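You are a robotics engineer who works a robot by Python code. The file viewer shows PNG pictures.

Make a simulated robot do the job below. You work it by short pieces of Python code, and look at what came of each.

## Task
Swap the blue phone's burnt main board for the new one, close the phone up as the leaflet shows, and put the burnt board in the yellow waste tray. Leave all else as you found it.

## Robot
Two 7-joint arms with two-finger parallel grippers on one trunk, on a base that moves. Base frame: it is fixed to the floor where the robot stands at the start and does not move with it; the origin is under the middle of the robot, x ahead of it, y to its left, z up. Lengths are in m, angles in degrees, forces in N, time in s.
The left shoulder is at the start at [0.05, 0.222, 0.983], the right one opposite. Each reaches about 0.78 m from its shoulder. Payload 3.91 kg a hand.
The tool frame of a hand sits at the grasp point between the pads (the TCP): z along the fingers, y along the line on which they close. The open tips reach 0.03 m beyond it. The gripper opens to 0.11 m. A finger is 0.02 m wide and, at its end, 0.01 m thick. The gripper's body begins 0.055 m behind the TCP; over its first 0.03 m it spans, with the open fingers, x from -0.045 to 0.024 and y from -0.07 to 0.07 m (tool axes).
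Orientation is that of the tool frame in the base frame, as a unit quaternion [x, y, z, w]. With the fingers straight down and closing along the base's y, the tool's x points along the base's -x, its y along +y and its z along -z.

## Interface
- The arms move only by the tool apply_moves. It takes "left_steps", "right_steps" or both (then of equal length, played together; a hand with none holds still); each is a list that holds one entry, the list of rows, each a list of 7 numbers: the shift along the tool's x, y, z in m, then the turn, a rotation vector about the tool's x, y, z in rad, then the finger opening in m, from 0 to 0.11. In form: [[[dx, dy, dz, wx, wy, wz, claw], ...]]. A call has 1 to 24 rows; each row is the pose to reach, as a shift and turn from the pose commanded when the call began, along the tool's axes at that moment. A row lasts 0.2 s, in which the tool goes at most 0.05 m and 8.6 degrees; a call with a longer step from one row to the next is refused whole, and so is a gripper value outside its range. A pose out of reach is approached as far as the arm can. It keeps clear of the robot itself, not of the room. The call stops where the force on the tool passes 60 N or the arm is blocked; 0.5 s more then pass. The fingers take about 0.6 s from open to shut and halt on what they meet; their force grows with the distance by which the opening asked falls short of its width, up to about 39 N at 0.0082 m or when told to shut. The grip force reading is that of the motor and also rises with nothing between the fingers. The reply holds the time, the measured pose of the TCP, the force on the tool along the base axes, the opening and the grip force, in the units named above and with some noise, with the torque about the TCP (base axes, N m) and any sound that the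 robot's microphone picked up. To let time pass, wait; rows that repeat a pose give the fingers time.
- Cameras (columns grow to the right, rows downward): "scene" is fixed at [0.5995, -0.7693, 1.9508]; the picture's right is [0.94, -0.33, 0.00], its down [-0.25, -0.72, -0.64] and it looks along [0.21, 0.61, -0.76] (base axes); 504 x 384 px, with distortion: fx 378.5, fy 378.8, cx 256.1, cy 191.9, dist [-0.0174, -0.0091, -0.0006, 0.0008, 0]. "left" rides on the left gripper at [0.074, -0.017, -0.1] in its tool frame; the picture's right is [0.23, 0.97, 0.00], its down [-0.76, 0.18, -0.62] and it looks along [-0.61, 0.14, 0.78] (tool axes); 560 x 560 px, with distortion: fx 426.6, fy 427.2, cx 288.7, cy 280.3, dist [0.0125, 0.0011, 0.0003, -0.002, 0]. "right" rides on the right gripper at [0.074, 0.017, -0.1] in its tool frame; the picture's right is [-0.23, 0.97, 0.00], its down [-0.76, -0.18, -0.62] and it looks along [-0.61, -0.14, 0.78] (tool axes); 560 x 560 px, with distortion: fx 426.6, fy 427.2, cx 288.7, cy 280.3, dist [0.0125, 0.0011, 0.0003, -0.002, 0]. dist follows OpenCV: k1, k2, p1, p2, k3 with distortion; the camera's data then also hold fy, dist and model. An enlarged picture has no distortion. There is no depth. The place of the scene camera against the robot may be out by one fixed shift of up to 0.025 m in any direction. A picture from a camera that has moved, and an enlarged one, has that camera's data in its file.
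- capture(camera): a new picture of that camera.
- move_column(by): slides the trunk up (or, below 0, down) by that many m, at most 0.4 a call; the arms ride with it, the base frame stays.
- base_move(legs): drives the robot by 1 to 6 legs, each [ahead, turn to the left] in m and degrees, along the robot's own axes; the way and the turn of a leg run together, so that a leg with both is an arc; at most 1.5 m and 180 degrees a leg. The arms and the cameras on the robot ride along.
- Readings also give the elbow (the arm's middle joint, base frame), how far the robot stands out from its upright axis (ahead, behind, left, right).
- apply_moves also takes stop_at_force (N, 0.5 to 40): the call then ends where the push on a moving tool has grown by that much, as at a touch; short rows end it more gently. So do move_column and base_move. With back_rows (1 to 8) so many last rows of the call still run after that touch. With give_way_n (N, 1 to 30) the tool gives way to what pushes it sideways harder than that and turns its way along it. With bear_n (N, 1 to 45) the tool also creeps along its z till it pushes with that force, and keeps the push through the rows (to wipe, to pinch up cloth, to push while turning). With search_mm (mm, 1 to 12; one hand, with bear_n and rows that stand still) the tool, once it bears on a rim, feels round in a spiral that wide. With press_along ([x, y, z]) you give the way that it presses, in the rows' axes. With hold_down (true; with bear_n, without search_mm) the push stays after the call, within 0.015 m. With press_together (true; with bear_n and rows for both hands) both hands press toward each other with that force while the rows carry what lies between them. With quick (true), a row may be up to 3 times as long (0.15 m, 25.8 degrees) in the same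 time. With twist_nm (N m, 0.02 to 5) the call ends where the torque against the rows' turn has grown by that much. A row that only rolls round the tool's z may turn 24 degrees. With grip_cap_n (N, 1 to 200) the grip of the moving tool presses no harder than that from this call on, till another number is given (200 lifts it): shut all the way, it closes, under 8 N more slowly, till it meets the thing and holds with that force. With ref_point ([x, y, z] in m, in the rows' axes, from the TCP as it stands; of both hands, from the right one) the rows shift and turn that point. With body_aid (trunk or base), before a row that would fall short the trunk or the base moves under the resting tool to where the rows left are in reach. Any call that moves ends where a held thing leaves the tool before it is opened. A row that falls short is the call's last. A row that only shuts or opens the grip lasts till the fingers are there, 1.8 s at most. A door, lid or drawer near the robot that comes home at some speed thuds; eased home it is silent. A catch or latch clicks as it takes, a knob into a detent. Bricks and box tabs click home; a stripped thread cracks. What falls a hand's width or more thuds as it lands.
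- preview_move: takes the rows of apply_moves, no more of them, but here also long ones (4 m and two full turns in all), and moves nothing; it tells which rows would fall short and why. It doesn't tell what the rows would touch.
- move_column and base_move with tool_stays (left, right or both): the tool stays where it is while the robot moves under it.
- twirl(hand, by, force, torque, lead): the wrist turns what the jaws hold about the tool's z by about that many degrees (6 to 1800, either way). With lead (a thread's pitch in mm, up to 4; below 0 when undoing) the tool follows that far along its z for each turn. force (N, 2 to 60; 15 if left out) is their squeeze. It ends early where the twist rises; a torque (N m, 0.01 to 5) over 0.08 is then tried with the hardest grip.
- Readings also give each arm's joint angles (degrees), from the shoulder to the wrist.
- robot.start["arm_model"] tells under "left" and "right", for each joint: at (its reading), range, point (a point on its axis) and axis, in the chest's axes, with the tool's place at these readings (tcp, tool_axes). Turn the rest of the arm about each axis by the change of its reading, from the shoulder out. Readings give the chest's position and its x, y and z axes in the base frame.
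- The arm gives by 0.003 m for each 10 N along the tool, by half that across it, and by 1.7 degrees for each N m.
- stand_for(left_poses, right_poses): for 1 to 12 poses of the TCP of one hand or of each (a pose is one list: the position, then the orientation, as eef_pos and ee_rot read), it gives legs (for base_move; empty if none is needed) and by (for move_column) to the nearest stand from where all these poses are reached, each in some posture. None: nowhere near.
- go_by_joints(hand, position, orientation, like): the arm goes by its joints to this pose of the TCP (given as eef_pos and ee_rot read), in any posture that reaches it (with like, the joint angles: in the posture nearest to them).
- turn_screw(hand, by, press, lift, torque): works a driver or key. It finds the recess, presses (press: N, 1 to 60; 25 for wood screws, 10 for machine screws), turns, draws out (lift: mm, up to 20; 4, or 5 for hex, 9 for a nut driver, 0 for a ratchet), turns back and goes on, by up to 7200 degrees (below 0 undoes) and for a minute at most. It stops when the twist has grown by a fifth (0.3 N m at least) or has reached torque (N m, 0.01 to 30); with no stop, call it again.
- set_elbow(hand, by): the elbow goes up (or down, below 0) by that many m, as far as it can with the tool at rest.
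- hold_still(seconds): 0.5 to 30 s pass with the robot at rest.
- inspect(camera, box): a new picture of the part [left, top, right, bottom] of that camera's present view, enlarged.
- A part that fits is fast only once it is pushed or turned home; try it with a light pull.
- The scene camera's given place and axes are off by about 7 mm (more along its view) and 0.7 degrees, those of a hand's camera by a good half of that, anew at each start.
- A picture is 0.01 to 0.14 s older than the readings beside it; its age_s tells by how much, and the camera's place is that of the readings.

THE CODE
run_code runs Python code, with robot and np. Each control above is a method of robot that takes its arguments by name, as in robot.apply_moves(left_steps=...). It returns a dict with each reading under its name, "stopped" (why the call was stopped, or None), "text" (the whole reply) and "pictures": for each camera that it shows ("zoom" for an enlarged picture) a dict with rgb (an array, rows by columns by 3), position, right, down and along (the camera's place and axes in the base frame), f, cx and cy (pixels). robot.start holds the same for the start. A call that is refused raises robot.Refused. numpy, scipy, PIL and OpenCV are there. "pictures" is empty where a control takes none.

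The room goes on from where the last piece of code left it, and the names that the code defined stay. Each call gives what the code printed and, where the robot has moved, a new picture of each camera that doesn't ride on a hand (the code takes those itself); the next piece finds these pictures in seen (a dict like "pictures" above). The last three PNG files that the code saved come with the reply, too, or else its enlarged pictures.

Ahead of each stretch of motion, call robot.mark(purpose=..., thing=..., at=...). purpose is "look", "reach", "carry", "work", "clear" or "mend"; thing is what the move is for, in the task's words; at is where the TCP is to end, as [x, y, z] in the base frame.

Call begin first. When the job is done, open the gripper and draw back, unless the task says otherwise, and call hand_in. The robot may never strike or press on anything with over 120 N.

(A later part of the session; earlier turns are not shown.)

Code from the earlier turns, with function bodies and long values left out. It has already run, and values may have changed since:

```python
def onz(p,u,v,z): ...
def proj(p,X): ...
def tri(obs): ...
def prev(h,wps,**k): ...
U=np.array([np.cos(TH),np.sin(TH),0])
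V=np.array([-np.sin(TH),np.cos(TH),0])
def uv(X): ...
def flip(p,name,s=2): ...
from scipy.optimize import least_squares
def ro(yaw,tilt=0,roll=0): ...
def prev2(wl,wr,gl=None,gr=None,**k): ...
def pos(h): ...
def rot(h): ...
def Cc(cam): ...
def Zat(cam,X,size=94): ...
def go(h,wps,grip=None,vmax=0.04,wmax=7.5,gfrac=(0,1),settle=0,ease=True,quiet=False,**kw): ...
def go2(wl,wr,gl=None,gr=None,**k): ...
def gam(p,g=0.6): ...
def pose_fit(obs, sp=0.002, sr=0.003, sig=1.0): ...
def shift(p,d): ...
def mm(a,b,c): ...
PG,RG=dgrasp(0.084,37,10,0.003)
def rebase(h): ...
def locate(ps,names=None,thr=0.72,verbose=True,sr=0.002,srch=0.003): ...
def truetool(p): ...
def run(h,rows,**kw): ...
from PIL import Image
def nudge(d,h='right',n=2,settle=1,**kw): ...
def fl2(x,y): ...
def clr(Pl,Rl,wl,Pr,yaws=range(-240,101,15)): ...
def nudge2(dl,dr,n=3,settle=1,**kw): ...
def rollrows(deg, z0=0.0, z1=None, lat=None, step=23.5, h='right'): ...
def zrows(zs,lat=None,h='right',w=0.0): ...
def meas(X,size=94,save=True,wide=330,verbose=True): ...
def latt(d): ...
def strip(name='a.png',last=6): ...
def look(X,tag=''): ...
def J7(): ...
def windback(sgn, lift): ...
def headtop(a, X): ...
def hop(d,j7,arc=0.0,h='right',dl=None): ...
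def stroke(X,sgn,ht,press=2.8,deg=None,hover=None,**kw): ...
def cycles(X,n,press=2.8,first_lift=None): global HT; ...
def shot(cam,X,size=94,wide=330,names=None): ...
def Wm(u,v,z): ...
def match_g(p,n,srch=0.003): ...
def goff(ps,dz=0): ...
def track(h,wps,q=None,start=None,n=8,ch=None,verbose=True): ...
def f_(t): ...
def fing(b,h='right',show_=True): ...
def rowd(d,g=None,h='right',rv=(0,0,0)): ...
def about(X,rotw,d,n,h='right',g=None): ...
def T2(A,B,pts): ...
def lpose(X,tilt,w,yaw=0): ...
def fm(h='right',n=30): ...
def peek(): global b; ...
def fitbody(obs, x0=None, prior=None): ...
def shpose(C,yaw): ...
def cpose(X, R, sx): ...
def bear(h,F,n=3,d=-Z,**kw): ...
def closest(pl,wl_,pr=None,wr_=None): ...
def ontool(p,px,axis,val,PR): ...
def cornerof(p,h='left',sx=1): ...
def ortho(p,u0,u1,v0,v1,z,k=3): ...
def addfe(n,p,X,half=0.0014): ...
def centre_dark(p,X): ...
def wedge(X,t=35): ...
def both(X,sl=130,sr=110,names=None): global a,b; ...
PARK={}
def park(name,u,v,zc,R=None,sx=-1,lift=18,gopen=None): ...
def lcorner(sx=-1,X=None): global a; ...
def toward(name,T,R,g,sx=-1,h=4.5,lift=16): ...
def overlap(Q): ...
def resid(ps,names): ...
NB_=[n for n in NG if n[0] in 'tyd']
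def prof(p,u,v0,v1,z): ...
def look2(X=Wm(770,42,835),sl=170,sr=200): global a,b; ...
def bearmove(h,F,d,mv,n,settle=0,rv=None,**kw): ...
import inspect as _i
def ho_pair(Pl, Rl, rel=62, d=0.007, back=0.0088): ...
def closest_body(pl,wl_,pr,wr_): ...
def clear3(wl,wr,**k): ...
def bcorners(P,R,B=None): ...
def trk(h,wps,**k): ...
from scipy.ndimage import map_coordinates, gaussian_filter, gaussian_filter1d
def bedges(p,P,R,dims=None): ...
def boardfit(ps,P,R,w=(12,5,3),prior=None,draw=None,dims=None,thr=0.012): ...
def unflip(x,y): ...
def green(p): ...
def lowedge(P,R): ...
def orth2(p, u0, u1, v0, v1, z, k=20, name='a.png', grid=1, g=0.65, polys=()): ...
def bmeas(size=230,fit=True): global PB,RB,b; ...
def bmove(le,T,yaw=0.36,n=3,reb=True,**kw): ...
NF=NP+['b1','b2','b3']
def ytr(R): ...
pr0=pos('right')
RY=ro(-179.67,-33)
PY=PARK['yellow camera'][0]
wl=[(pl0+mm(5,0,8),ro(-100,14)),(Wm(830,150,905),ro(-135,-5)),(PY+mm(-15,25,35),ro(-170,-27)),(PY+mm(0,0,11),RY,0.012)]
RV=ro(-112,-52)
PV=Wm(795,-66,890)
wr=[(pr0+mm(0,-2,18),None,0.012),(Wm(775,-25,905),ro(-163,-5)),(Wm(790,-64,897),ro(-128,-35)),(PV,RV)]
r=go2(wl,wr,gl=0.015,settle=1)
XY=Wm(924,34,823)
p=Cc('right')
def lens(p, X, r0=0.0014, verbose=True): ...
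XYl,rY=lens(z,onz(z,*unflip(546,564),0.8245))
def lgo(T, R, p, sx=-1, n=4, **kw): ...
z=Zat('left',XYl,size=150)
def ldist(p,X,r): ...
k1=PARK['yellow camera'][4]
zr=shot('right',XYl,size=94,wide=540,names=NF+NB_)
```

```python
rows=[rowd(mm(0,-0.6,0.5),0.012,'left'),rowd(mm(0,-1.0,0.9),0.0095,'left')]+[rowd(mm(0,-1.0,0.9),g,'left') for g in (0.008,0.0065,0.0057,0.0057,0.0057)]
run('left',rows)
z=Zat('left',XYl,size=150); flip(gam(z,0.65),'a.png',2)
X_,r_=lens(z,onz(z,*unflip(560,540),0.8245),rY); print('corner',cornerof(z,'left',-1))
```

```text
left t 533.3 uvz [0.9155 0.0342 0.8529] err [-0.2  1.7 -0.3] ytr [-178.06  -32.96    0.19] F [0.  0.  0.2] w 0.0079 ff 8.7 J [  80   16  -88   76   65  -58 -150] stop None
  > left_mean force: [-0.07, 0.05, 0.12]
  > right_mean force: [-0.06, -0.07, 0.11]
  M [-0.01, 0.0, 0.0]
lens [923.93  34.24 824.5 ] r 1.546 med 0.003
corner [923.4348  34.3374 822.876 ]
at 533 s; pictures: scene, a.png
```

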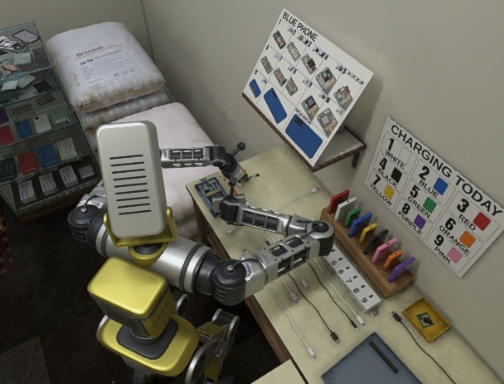

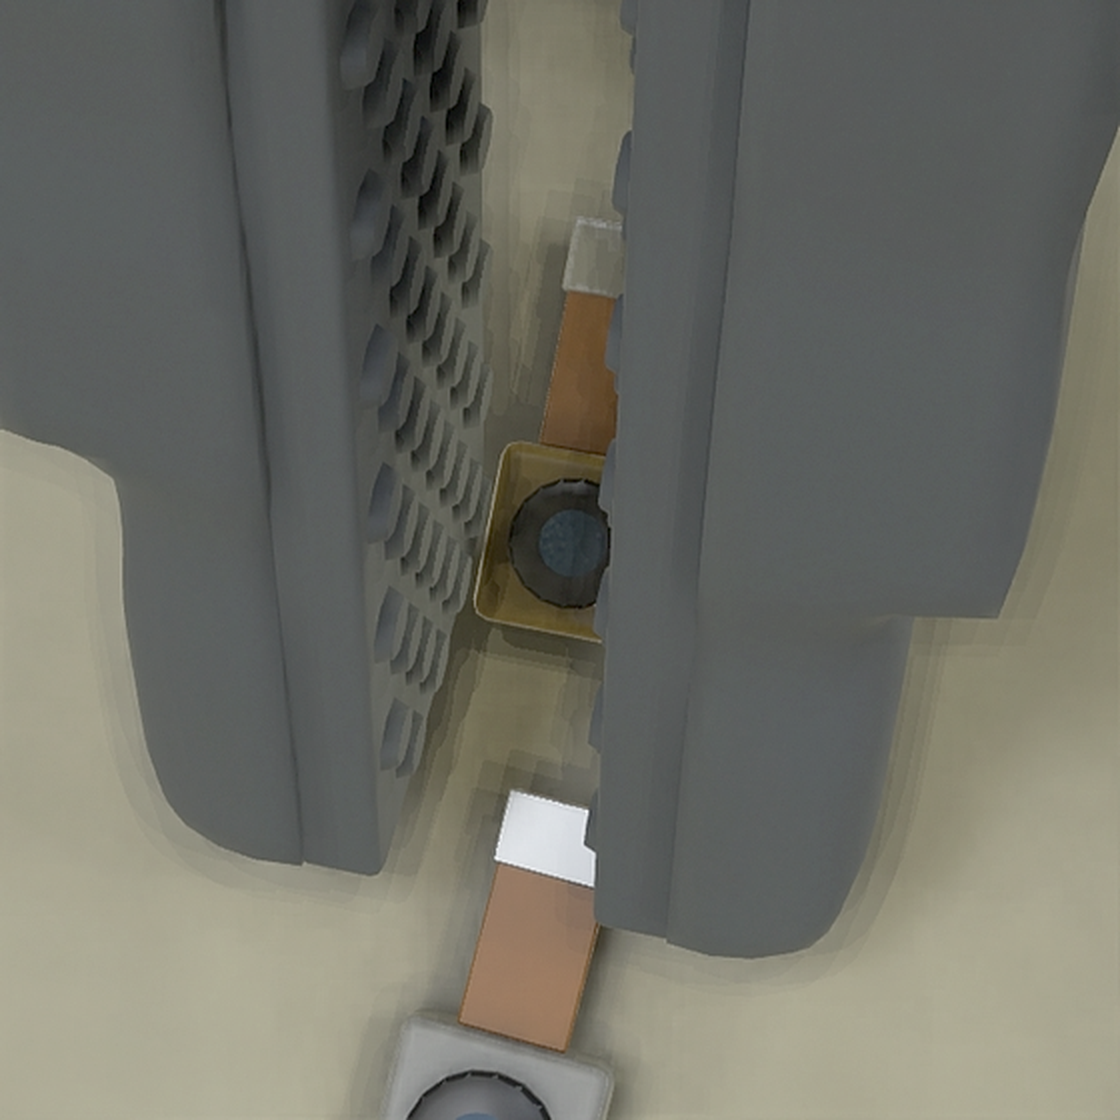

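```python
def intool(p,X): P,R=truetool(p); return R.inv().apply(X-P)
LT=intool(z,X_+mm(0,-0.05,0.4)); print(LT*1000)
def carry(name,T,R,LT,h=4.0,lift=24):
    rebase('left'); p0=pos('left'); P=Wm(*T)-R.apply(LT); d=P-p0; d[2]=0
    zt=P[2]+0.016
    wl=[(p0+mm(0,0,lift*0.5)+0.01*d,None,0.012),(np.r_[(p0+0.3*d)[:2],zt],None,0.035),(P+mm(0,0,15)-0.1*d,R,0.035),(P+mm(0,0,h),R,0.008)]
    r=prev('left',wl); assert 'every row is in reach' in r['text']
    robot.mark(purpose='carry',thing=name,at=[float(x) for x in P])
    go('left',wl,settle=1)
carry('yellow camera',(800.7,44.5,837.35),ro(-179.67,-33),LT,h=5)
a=shot('left',Wm(800,50,835),size=150,wide=540,names=NF+NB_); flip(gam(a[0],0.65),'a.png',2)
b=shot('right',Wm(797,48,836),size=94,wide=540,names=NF+NB_); flip(gam(b[0],0.65),'b.png',2)
```

```text
[-8.1325  0.1686 28.0994]
7 every row is in reach
left t 535.0 uvz [0.792  0.0464 0.8684] err [-0.2  1.8 -1.9] ytr [-179.84  -33.14    0.05] F [-0.5 -1.  -0.4] w 0.0079 ff 9.0 J [  80   39  -88  109   61  -62 -141] stop None
loc 17 d [ 0.46 -0.22 -0.81] [-0.5   0.29 -0.18] rms 0.074 ['p7', 'p7', 'y4']
loc 22 d [-1.55 -0.03  0.11] [ 0.15 -0.47 -0.11] rms 0.098 ['b3', 'y4', 'b2', 'b3']
at 535 s; pictures: scene, a.png, b.png
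```

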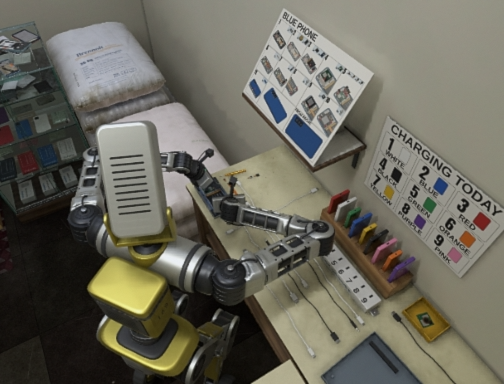

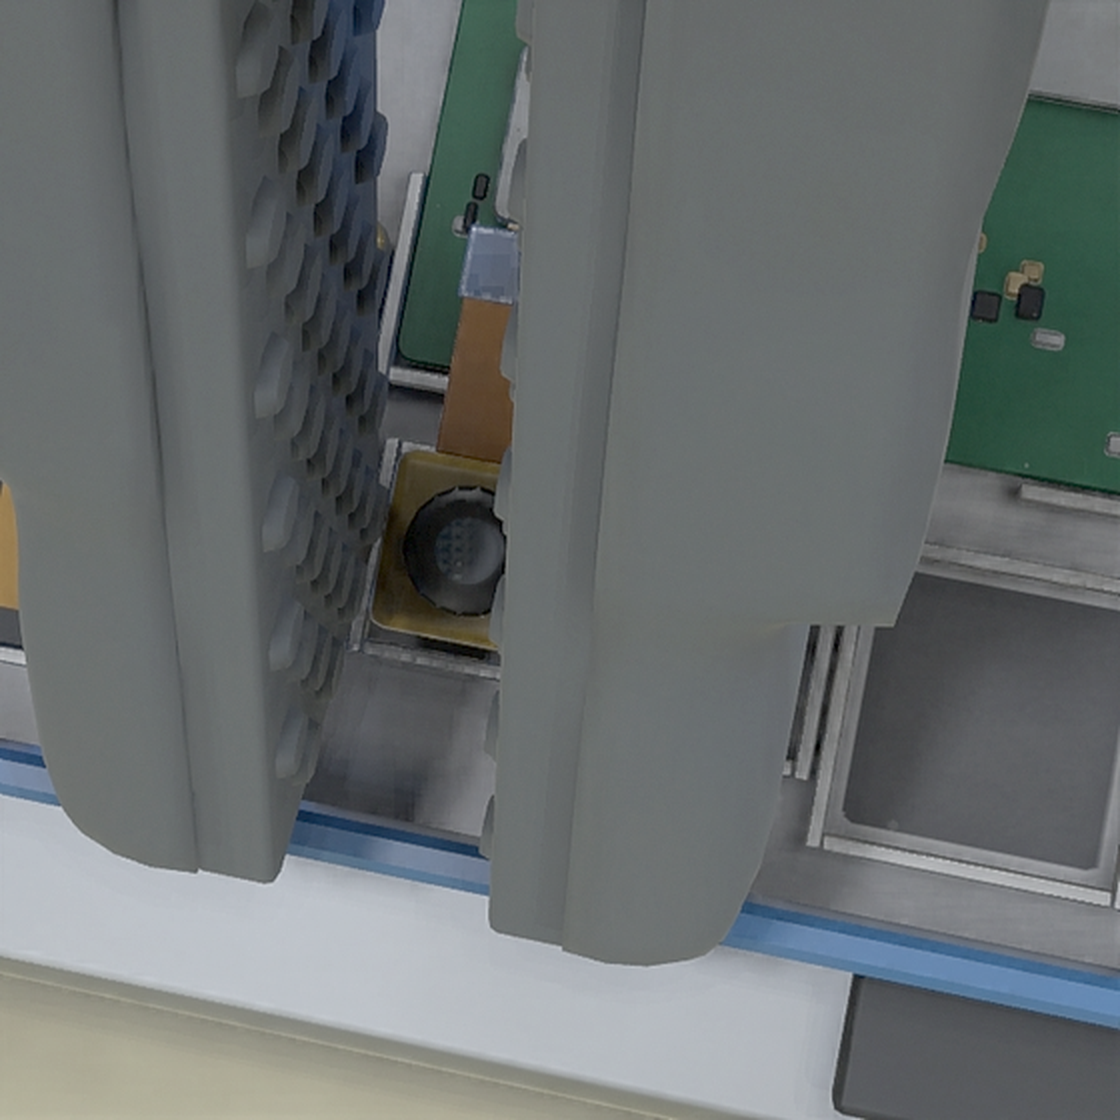

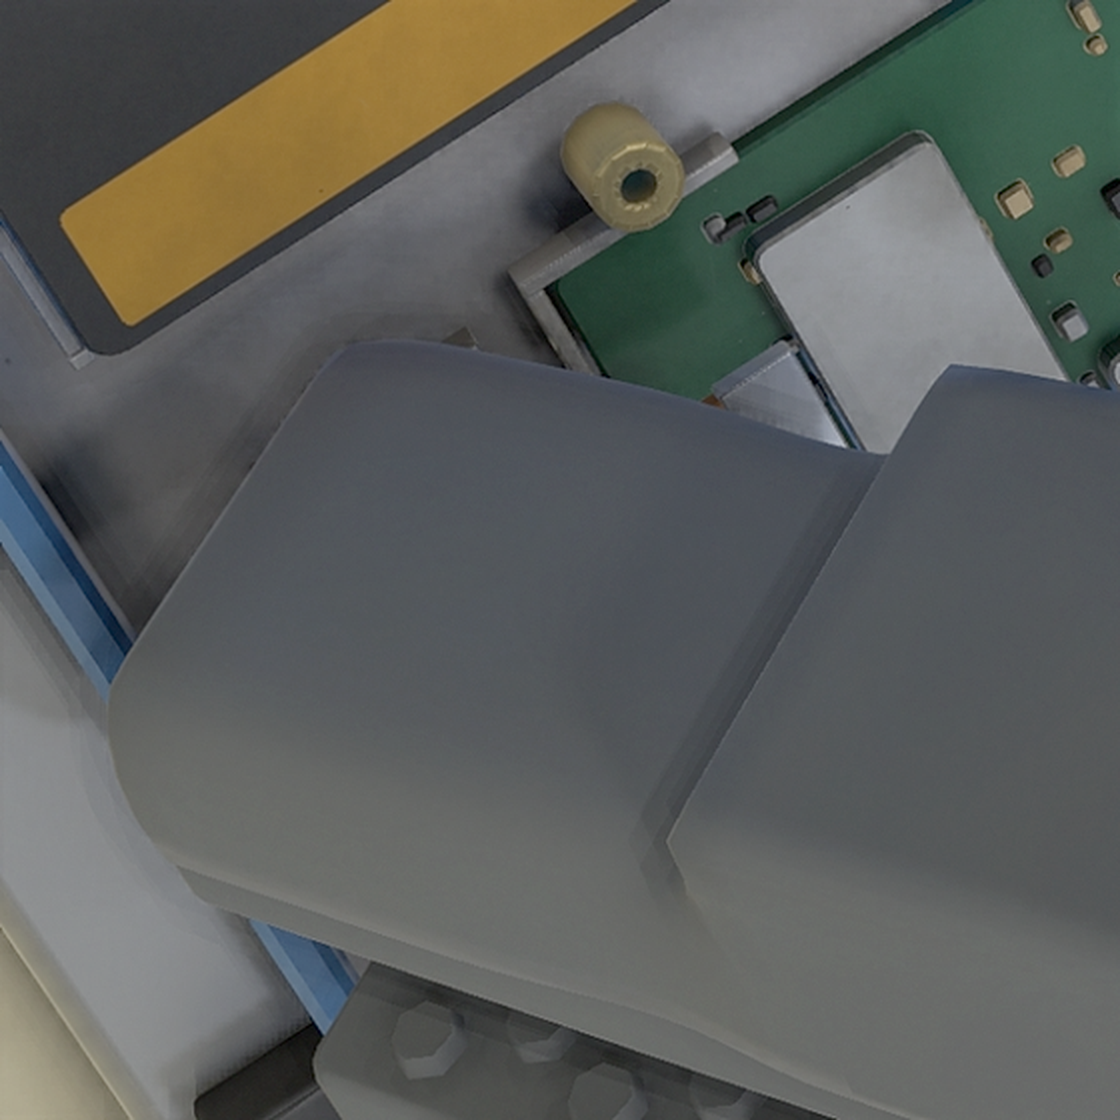

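```python
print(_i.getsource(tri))
def tri2(pa,qa,pb,qb):
    X=tri([(pa,*unflip(*qa)),(pb,*unflip(*qb))]); X=X[0] if isinstance(X,tuple) else X
    print('tri',(uv(X)*1000).round(2),'res px',(proj(pa,X)-unflip(*qa)).round(1),(proj(pb,X)-unflip(*qb)).round(1)); return X
tri2(a[0],(470,227),b[0],(791,348)); tri2(a[0],(459,294),b[0],(722,398))
POCK=dict(Y=(800.68,44.5,9.0,8.4),W=(801.6,56.0,10.6,10.0),M=(803.0,70.05,13.6,13.0))
def sq(c,s,yaw=0.36):
    t=np.radians(yaw); return [(c[0]+s/2*(x*np.cos(t)-y*np.sin(t)),c[1]+s/2*(x*np.sin(t)+y*np.cos(t))) for x,y in[(-1,-1),(1,-1),(1,1),(-1,1)]]
def cmeas(k,name='a.png',size=110,k_=50):
    global a
    c=POCK[k]; a=shot('left',Wm(c[0],c[1]+1,835),size=size,wide=540,names=NF+NB_); P,R=truetool(a[0]); X=P+R.apply(LT); x=uv(X)*1000
    print('module top',x.round(2),'off',(x[:2]-c[:2]).round(2),'bottom',round(x[2]-5.05,2),'tool ytr',ytr(R))
    i1=orth2(a[0],c[0]-9,c[0]+9,c[1]-9,c[1]+6,833.8,k=k_,name=None,g=0.55,polys=[(sq(c,c[2]),'red')])
    i2=orth2(a[0],c[0]-9,c[0]+9,c[1]-9,c[1]+6,x[2]-1.5,k=k_,name=None,g=0.55,polys=[(sq(x,c[3],ytr(R)[0]+180),'cyan')])
    o=Image.new('RGB',(i1.width*2,i1.height)); o.paste(i1,(0,0)); o.paste(i2,(i1.width,0)); o.save(name); return x
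x=cmeas('Y')
```

```text
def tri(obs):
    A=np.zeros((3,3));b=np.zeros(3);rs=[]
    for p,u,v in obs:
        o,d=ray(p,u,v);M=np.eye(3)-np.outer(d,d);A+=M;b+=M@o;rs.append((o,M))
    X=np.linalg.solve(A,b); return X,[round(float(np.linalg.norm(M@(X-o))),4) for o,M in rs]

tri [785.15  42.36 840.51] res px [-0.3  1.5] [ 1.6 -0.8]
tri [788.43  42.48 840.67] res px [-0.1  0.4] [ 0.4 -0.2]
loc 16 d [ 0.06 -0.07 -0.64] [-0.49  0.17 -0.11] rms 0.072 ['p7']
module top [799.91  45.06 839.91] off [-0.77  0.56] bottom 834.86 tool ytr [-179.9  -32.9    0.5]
at 535 s; pictures: a.png
```

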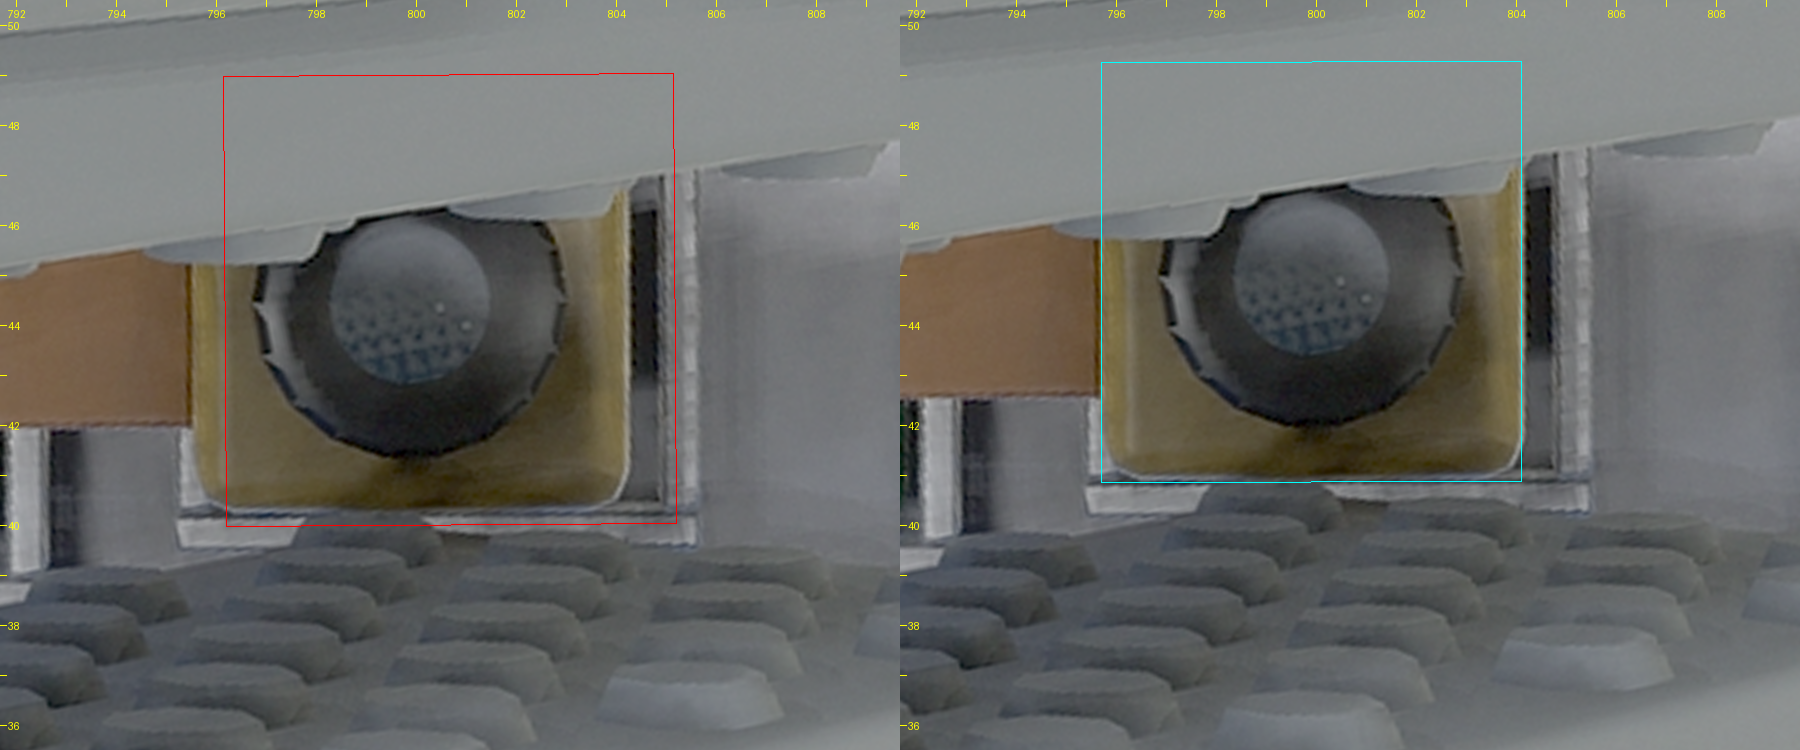

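```python
aQ=shot('left',Wm(800,58,835),size=230,wide=540,names=NF+NB_)
orth2(aQ[0],780,822,25,92,833.8,k=16,name='b.png',grid=2)
XB_=Wm(799.9,45.3,837.0)
rebase('left')
rows=about(XB_,np.radians(4)*V+np.radians(4)*U,mm(-0.35,0.3,-2.0),3,'left')
run('left',rows+[rows[-1]])
x=cmeas('Y')
b=shot('right',Wm(797,48,836),size=94,wide=540,names=NF+NB_); flip(gam(b[0],0.65),'c.png',2)
```

```text
loc 17 d [ 0.46 -0.22 -0.81] [-0.5   0.29 -0.18] rms 0.073 ['p7', 'y4']
left t 536.0 uvz [0.7926 0.0416 0.8694] err [-1.2 -2.9  2.5] ytr [-179.93  -29.08   -3.96] F [ 0.6 -0.  -1.2] w 0.0079 ff 8.7 J [  82   35  -89  107   62  -67 -141] stop None
  M [0.02, -0.01, 0.0]
loc 17 d [ 1.76  1.58 -3.1 ] [-0.45  0.25 -0.2 ] rms 0.064 []
module top [800.07  44.06 837.95] off [-0.61 -0.44] bottom 832.9 tool ytr [-180.2  -28.8   -3.6]
loc 21 d [-1.2   0.02  0.17] [ 0.12 -0.41 -0.06] rms 0.108 ['b3', 'y4', 'b2', 'b3']
at 536 s; pictures: scene, b.png, a.png, c.png
```

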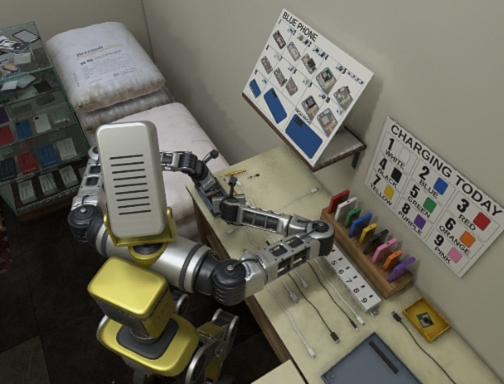

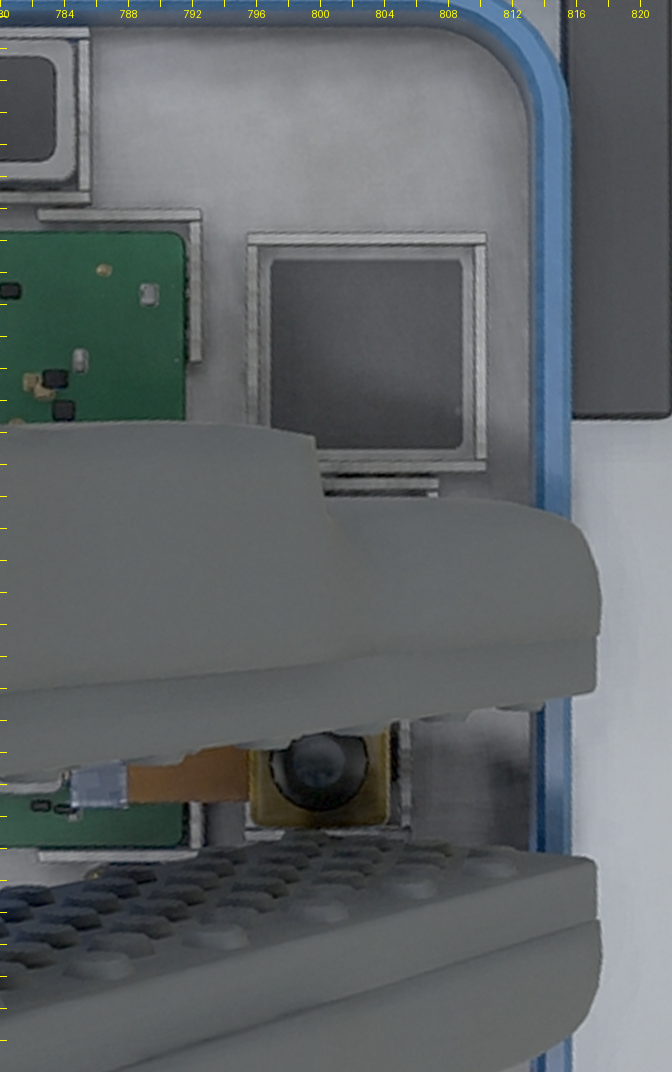

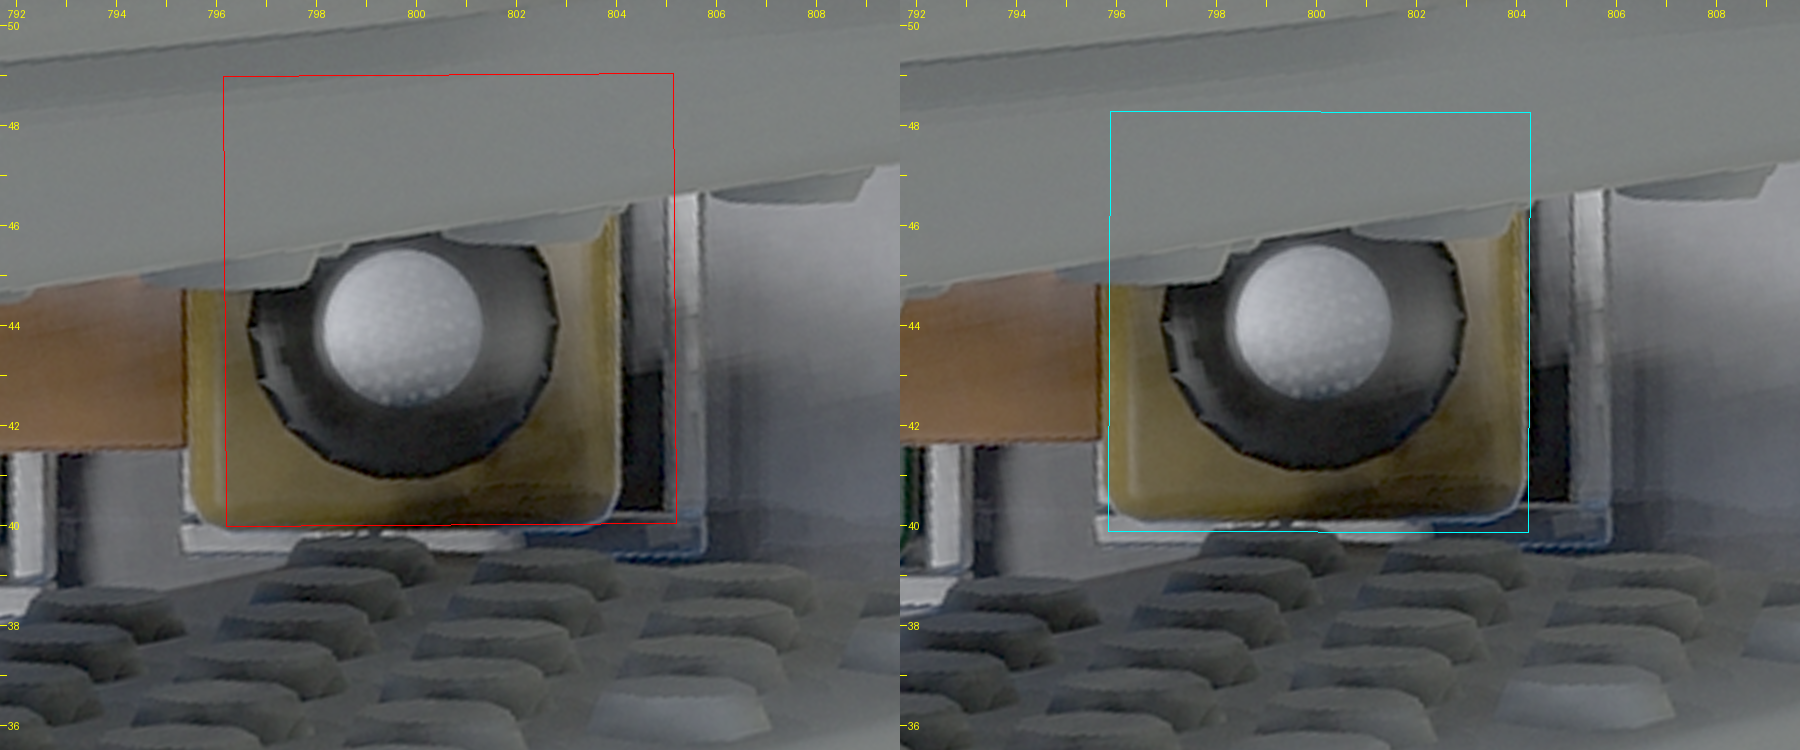

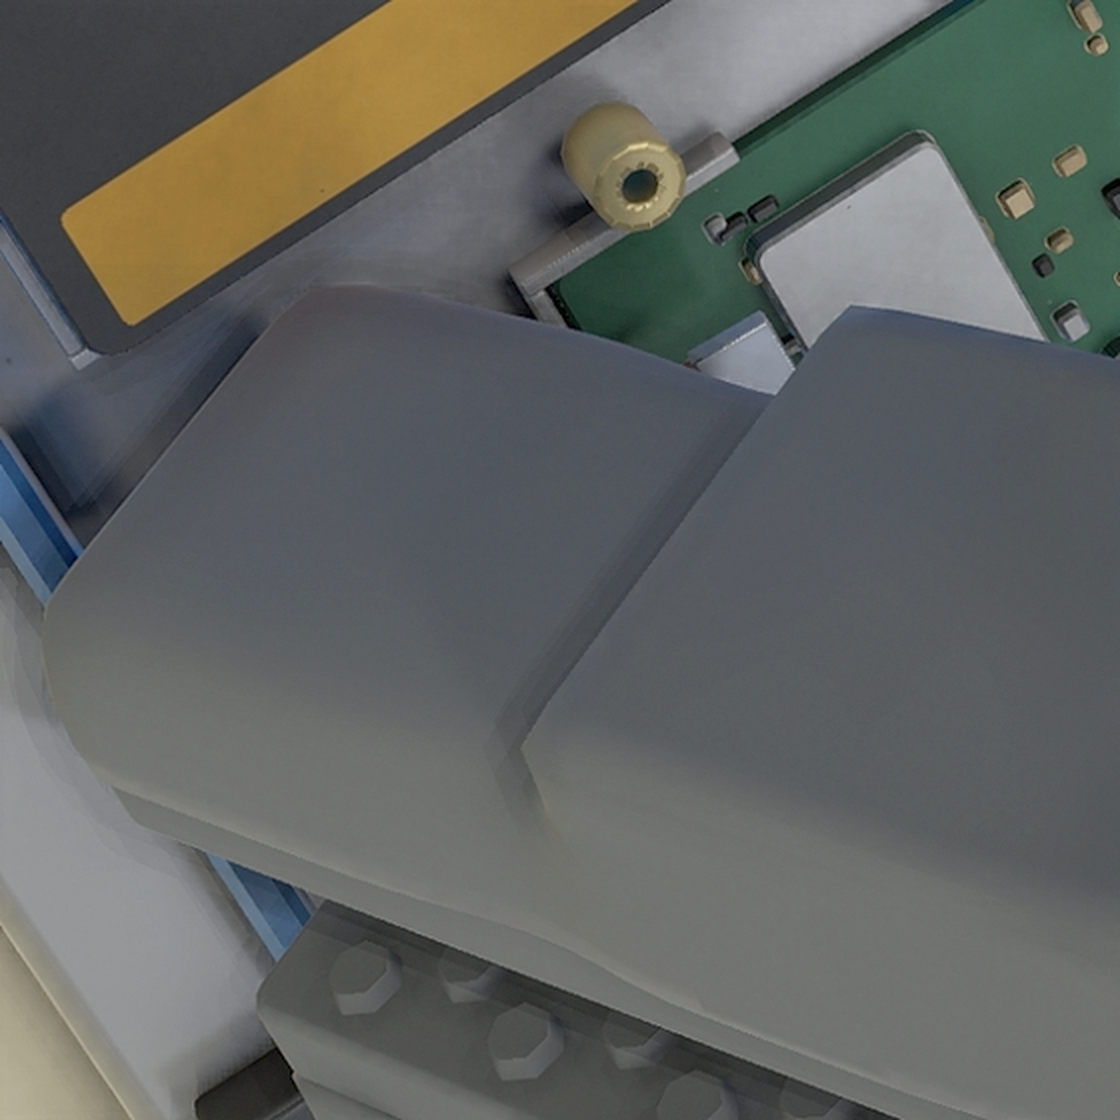

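```python
NQ=[]
for i,(u,v,zz_) in enumerate([(795.9,77.8,833.8),(809.9,78.0,833.8),(809.9,64.0,833.8),(792.2,79.4,833.8),(792.2,70.8,833.8),(782.8,79.4,833.8),(785.2,80.8,833.8),(785.2,90.6,833.8),(792.2,39.6,833.8)]):
    addfe('q%d'%i,aQ[0],Wm(u,v,zz_),half=0.0015); NQ.append('q%d'%i)
print((uv(aQ[0]['position'])*1000).round(1))
resid(aQ,NF+NB_)
im=orth2(aQ[0],780,814,34,84,833.8,k=24,name='b.png',grid=1,polys=[(sq(POCK[k],POCK[k][2]),'red') for k in POCK])
flip(gam(a[0],0.65),'a.png',2)
```

```text
[801.2  61.6 986. ]
p0 []; p1 []; p2 []; p3 []; p4 [[-0.08, -0.09], [-0.02, 0.03]]; p5 []; p6 []; p7 [[-0.15, 0.04], [-0.1, 0.13]]; b1 []; b2 [[-0.01, 0.04]]; b3 []; y1 []; y3 []; y4 [[-0.0, -0.23]]; t0 [[0.01, -0.14]]; t1 [[0.01, -0.11]]; t2 [[-0.05, -0.07]]; t3 [[-0.12, -0.05]]; t4 []; t5 [[0.06, -0.09]]; t6 [[0.01, -0.06]]; t7 [[-0.05, -0.02]]; t8 [[0.04, 0.02]]; t9 [[-0.08, 0.02]]; t10 [[-0.02, -0.03]]; t11 [[-0.06, -0.03]]; y2 []; d0 []; d1 []; d2 [[0.12, 0.05]]; d3 [[0.05, 0.08]];
at 536 s; pictures: b.png, a.png
```

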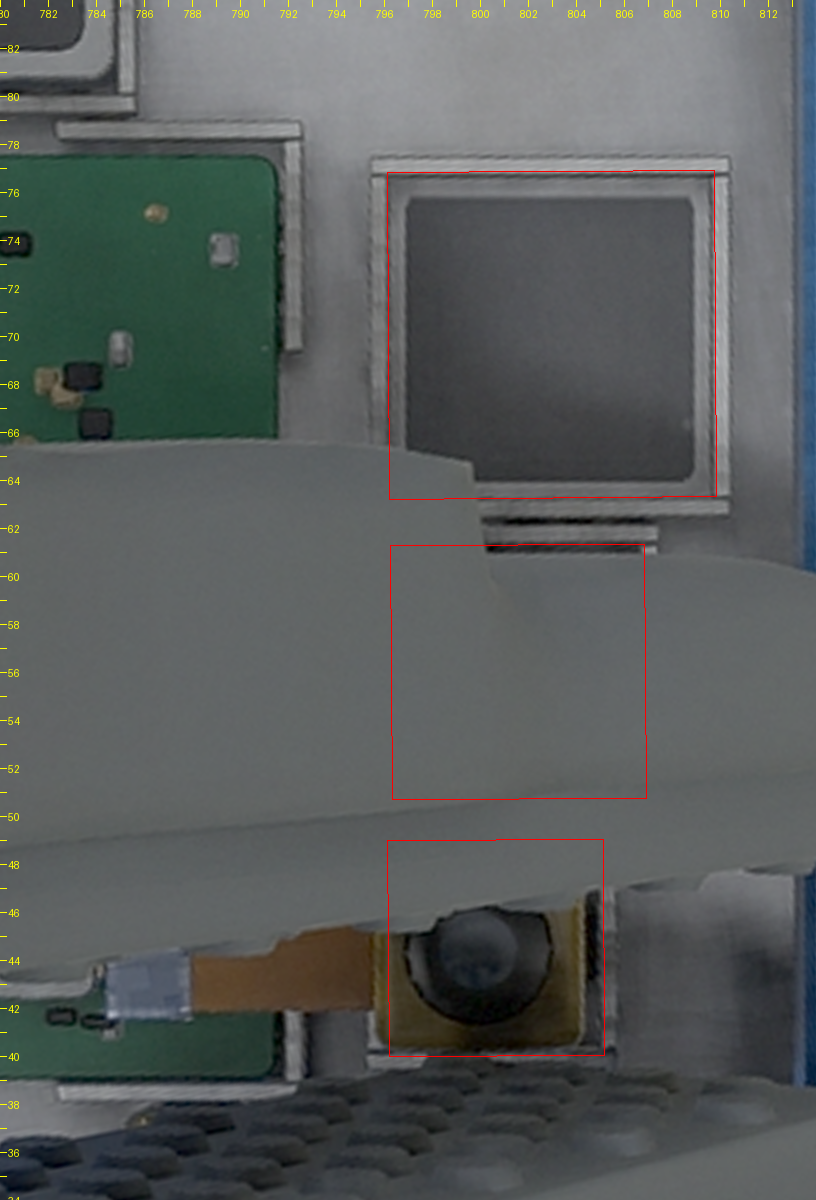

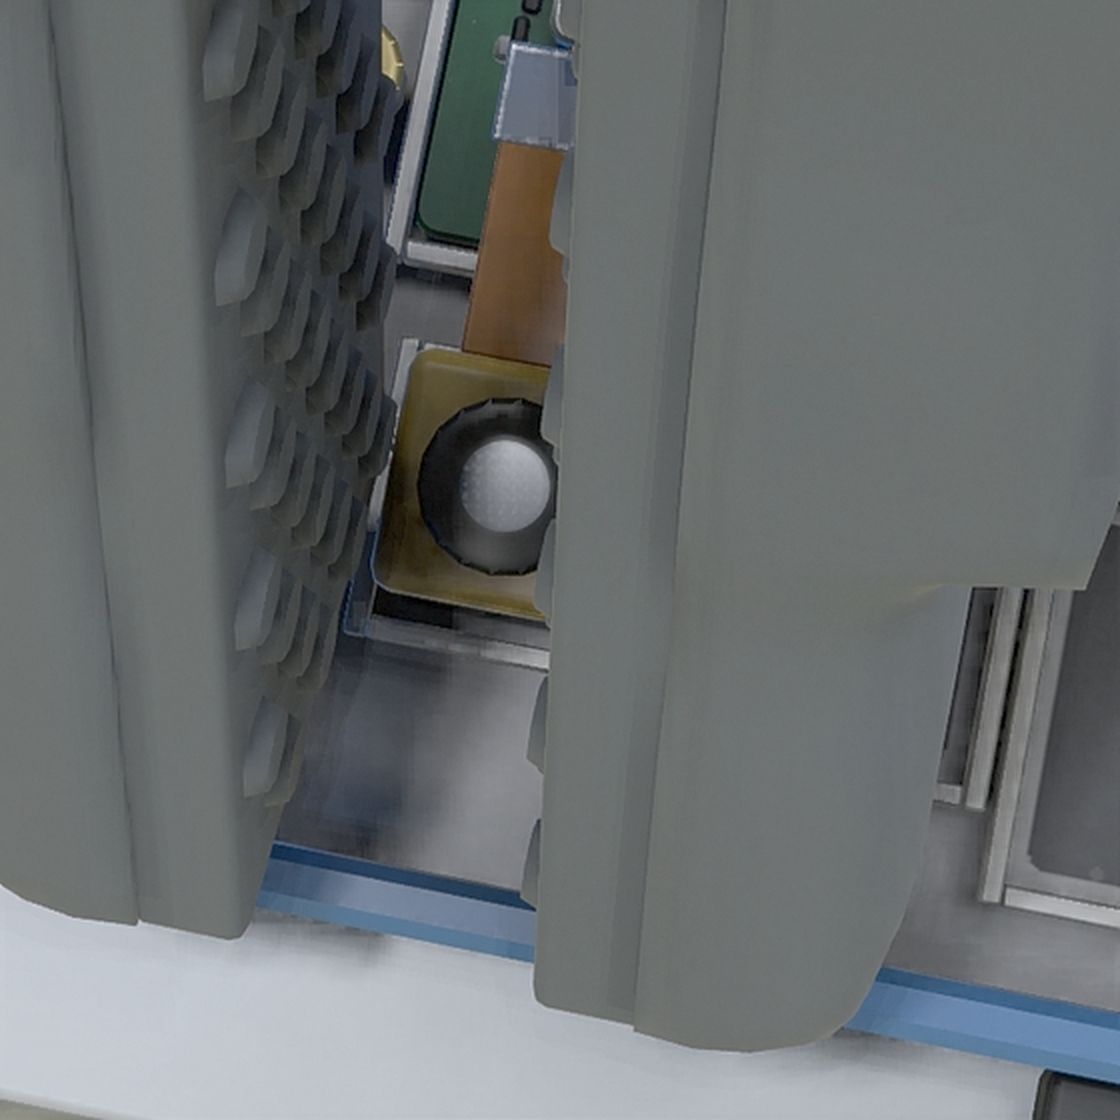

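```python
cor=[((792.52,79.0),(792.55,78.95)),((792.75,37.83),(792.65,38.2)),((795.35,77.55),(795.45,77.5)),((810.45,77.6),(810.35,77.45)),((810.55,62.5),(810.3,62.6)),((807.6,62.05),(807.35,62.1)),((795.4,39.25),(795.25,39.6)),((805.9,39.3),(805.6,39.6))]
obs=[(aQ[0],Wm(*t,833.8),*proj(aQ[0],Wm(*m,833.8))) for t,m in cor]
d,r_=pose_fit(obs,sp=0.003,sr=0.003,sig=0.5); print((uv(d[:3])*1000).round(2),np.degrees(d[3:]).round(2),np.abs(r_).max())
aQ2=[shift(p,d) for p in aQ]
NQ=[]
for i,(u,v) in enumerate([(795.8,77.2),(810.1,77.2),(810.1,63.0),(792.2,78.6),(792.2,69.6),(782.6,78.7),(785.2,79.9),(785.2,90.0),(792.3,38.3)]):
    addfe('q%d'%i,aQ2[0],Wm(u,v,833.8),half=0.0013); NQ.append('q%d'%i)
for i,(u,v) in enumerate([(815.0,66.3),(813.0,89.5)]):
    pass
Xp=tri2(locate(a,names=NQ)[0],(511,43),b[0],(765,319))
P,R=truetool(aQ2[0]); print('first pose: top',uv(P+R.apply(LT))*1000)
LT=LT+ro(-179.67,-33).inv().apply(mm(0,0.1,0.6))
def cmeas(k,name='a.png',size=200,k_=50,names=None):
    global a
    c=POCK[k]; a=shot('left',Wm(c[0]-2,58,835),size=size,wide=300,names=names or NQ); P,R=truetool(a[0]); X=P+R.apply(LT); x=uv(X)*1000
    Q=R*RG.inv(); xb=uv(X+Q.apply(mm(0,0,-5.05)))*1000
    cs=[uv(X+Q.apply(mm(su*c[3]/2,sv*c[3]/2,-5.05)))[2]*1000 for su,sv in[(1,-1),(1,1),(-1,1),(-1,-1)]]
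    print('top',x.round(2),'base off',(xb[:2]-c[:2]).round(2),'base z',xb[2].round(2),'corners z(+-,++,-+,--)',np.round(cs,2),'ytr',ytr(R))
    z_=locate([Zat('left',Wm(c[0]-1,c[1],835),size=94),a[0],a[1]],names=names or NQ,verbose=False)[0] if False else shift(Zat('left',Wm(c[0]-1,c[1],835),size=94),np.zeros(6))
    i1=orth2(a[0],c[0]-9,c[0]+9,c[1]-9,c[1]+6,833.8,k=k_,name=None,g=0.55,polys=[(sq(c,c[2]),'red')])
    i2=orth2(a[0],c[0]-9,c[0]+9,c[1]-9,c[1]+6,x[2],k=k_,name=None,g=0.55,polys=[([(x[0]+1.6*np.cos(t),x[1]+1.6*np.sin(t)) for t in np.linspace(0,6.28,30)],'cyan')])
    o=Image.new('RGB',(i1.width*2,i1.height)); o.paste(i1,(0,0)); o.paste(i2,(i1.width,0)); o.save(name); return xb
RG=ro(-179.67,-33)
xb=cmeas('Y')
```

```text
[ 0.09 -0.1   1.67] [ 0.01 -0.01  0.26] 0.08730200862737701
loc 9 d [ 0.15 -0.13  1.13] [-0.01 -0.02  0.26] rms 0.049 []
tri [785.36  41.15 839.77] res px [-0.4  1.3] [ 1.1 -0.4]
first pose: top [800.1584  44.8447 841.4149]
loc 18 d [ 1.02  0.37 -1.73] [ 0.01 -0.03  0.  ] rms 0.029 []
top [800.3   43.89 839.81] base off [-0.73 -0.27] base z 834.79 corners z(+-,++,-+,--) [834.21 834.79 835.36 834.78] ytr [-179.9  -29.1   -4. ]
at 536 s; pictures: a.png
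```

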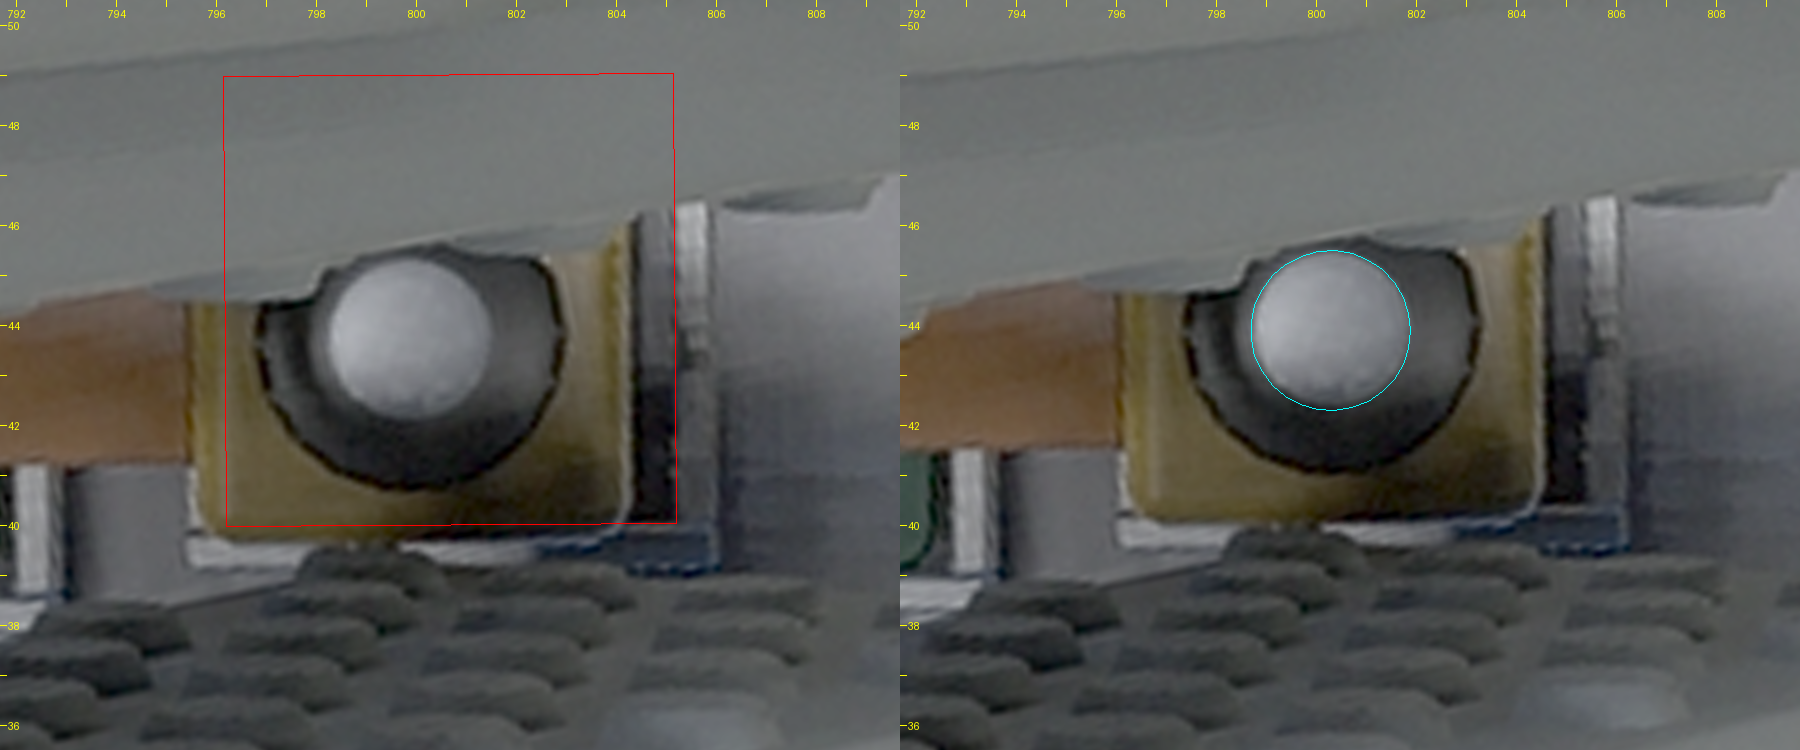

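```python
robot.mark(purpose='carry',thing='yellow camera',at=[float(x) for x in pos('left')+mm(0.7,0.3,-2.5)])
nudge(mm(0,0.6,-1.2),'left',n=2,settle=1)
xb=cmeas('Y')
```

```text
left t 536.6 uvz [0.7942 0.0434 0.866 ] err [ 0.3 -1.7  0.3] ytr [-179.92  -29.05   -4.  ] F [-0.3  0.4  0.8] w 0.0079 ff 8.9 J [  82   35  -89  107   62  -67 -141] stop None
  M [0.02, 0.02, 0.0]
loc 17 d [-0.39 -0.69  1.08] [-0.09 -0.05  0.02] rms 0.034 []
top [800.42  44.34 839.24] base off [-0.61  0.18] base z 834.21 corners z(+-,++,-+,--) [833.64 834.21 834.78 834.22] ytr [-179.9  -29.1   -3.9]
at 537 s; pictures: scene, a.png
```

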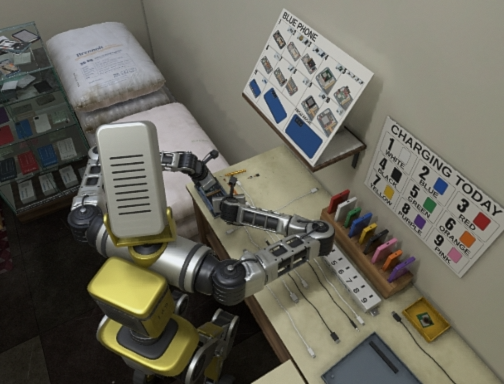

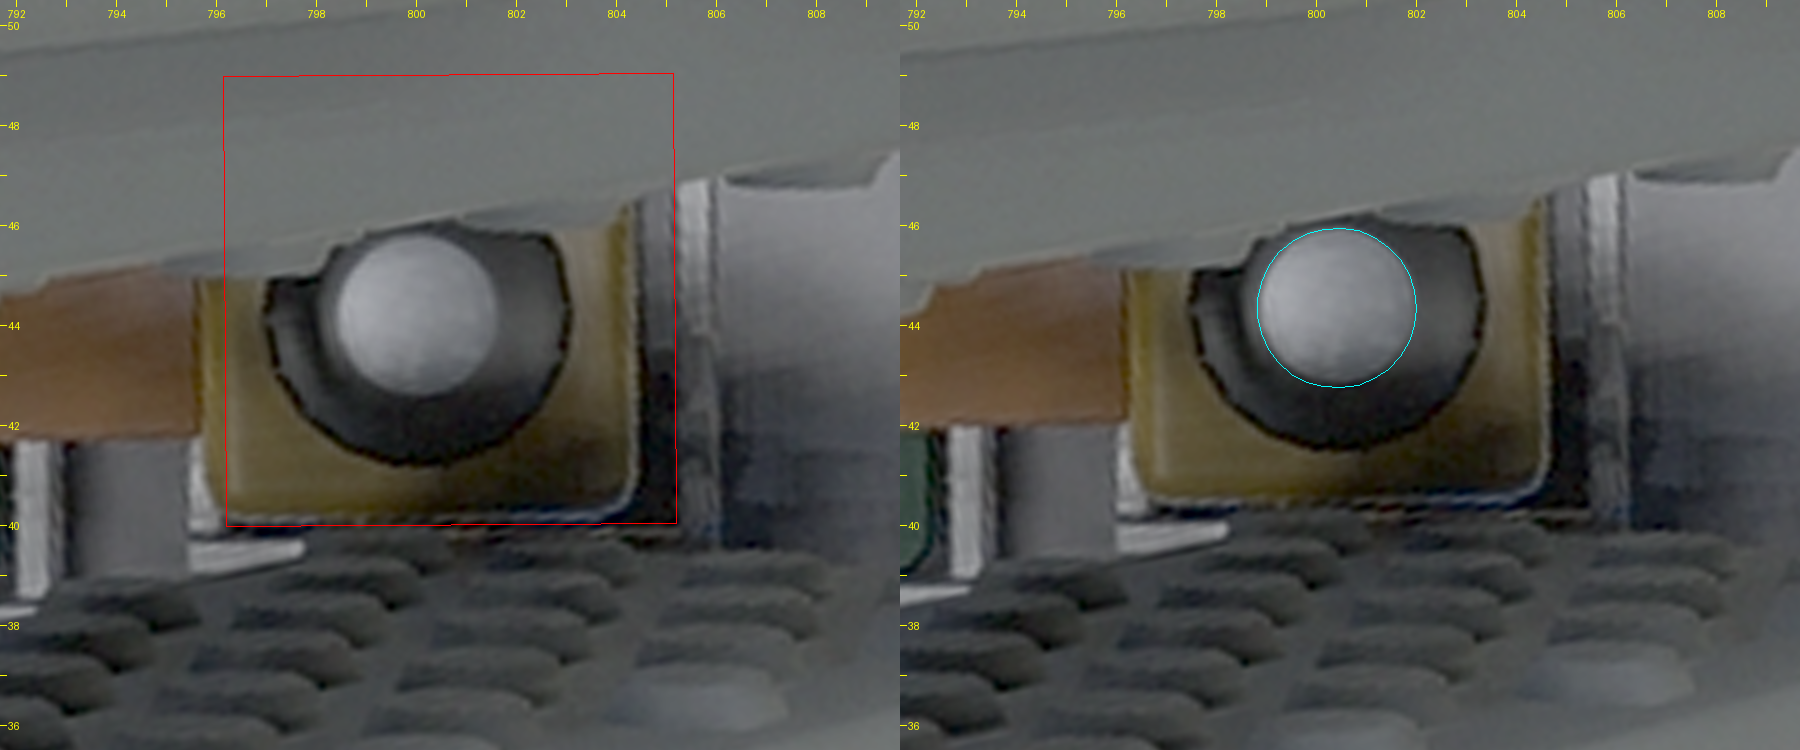

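```python
rows=[rowd(mm(*d),None,'left') for d in [(0.15,0,-0.7),(0.5,-0.1,-1.2),(0.9,-0.2,-1.7),(1.0,-0.2,-2.2),(1.0,-0.2,-2.2)]]
run('left',rows)
xb=cmeas('Y')
```

```text
left t 537.7 uvz [0.7946 0.0435 0.8648] err [-0.2 -1.4  1.3] ytr [-179.89  -29.18   -3.9 ] F [-0.4  0.5  1.7] w 0.0079 ff 8.6 J [  82   35  -89  107   62  -67 -141] stop None
  M [-0.01, 0.04, -0.03]
loc 17 d [ 0.28 -0.74  0.95] [-0.06 -0.02  0.02] rms 0.031 []
top [801.53  44.47 837.91] base off [0.52 0.3 ] base z 832.88 corners z(+-,++,-+,--) [832.33 832.88 833.44 832.89] ytr [-179.9  -29.2   -3.8]
at 538 s; pictures: scene, a.png
```

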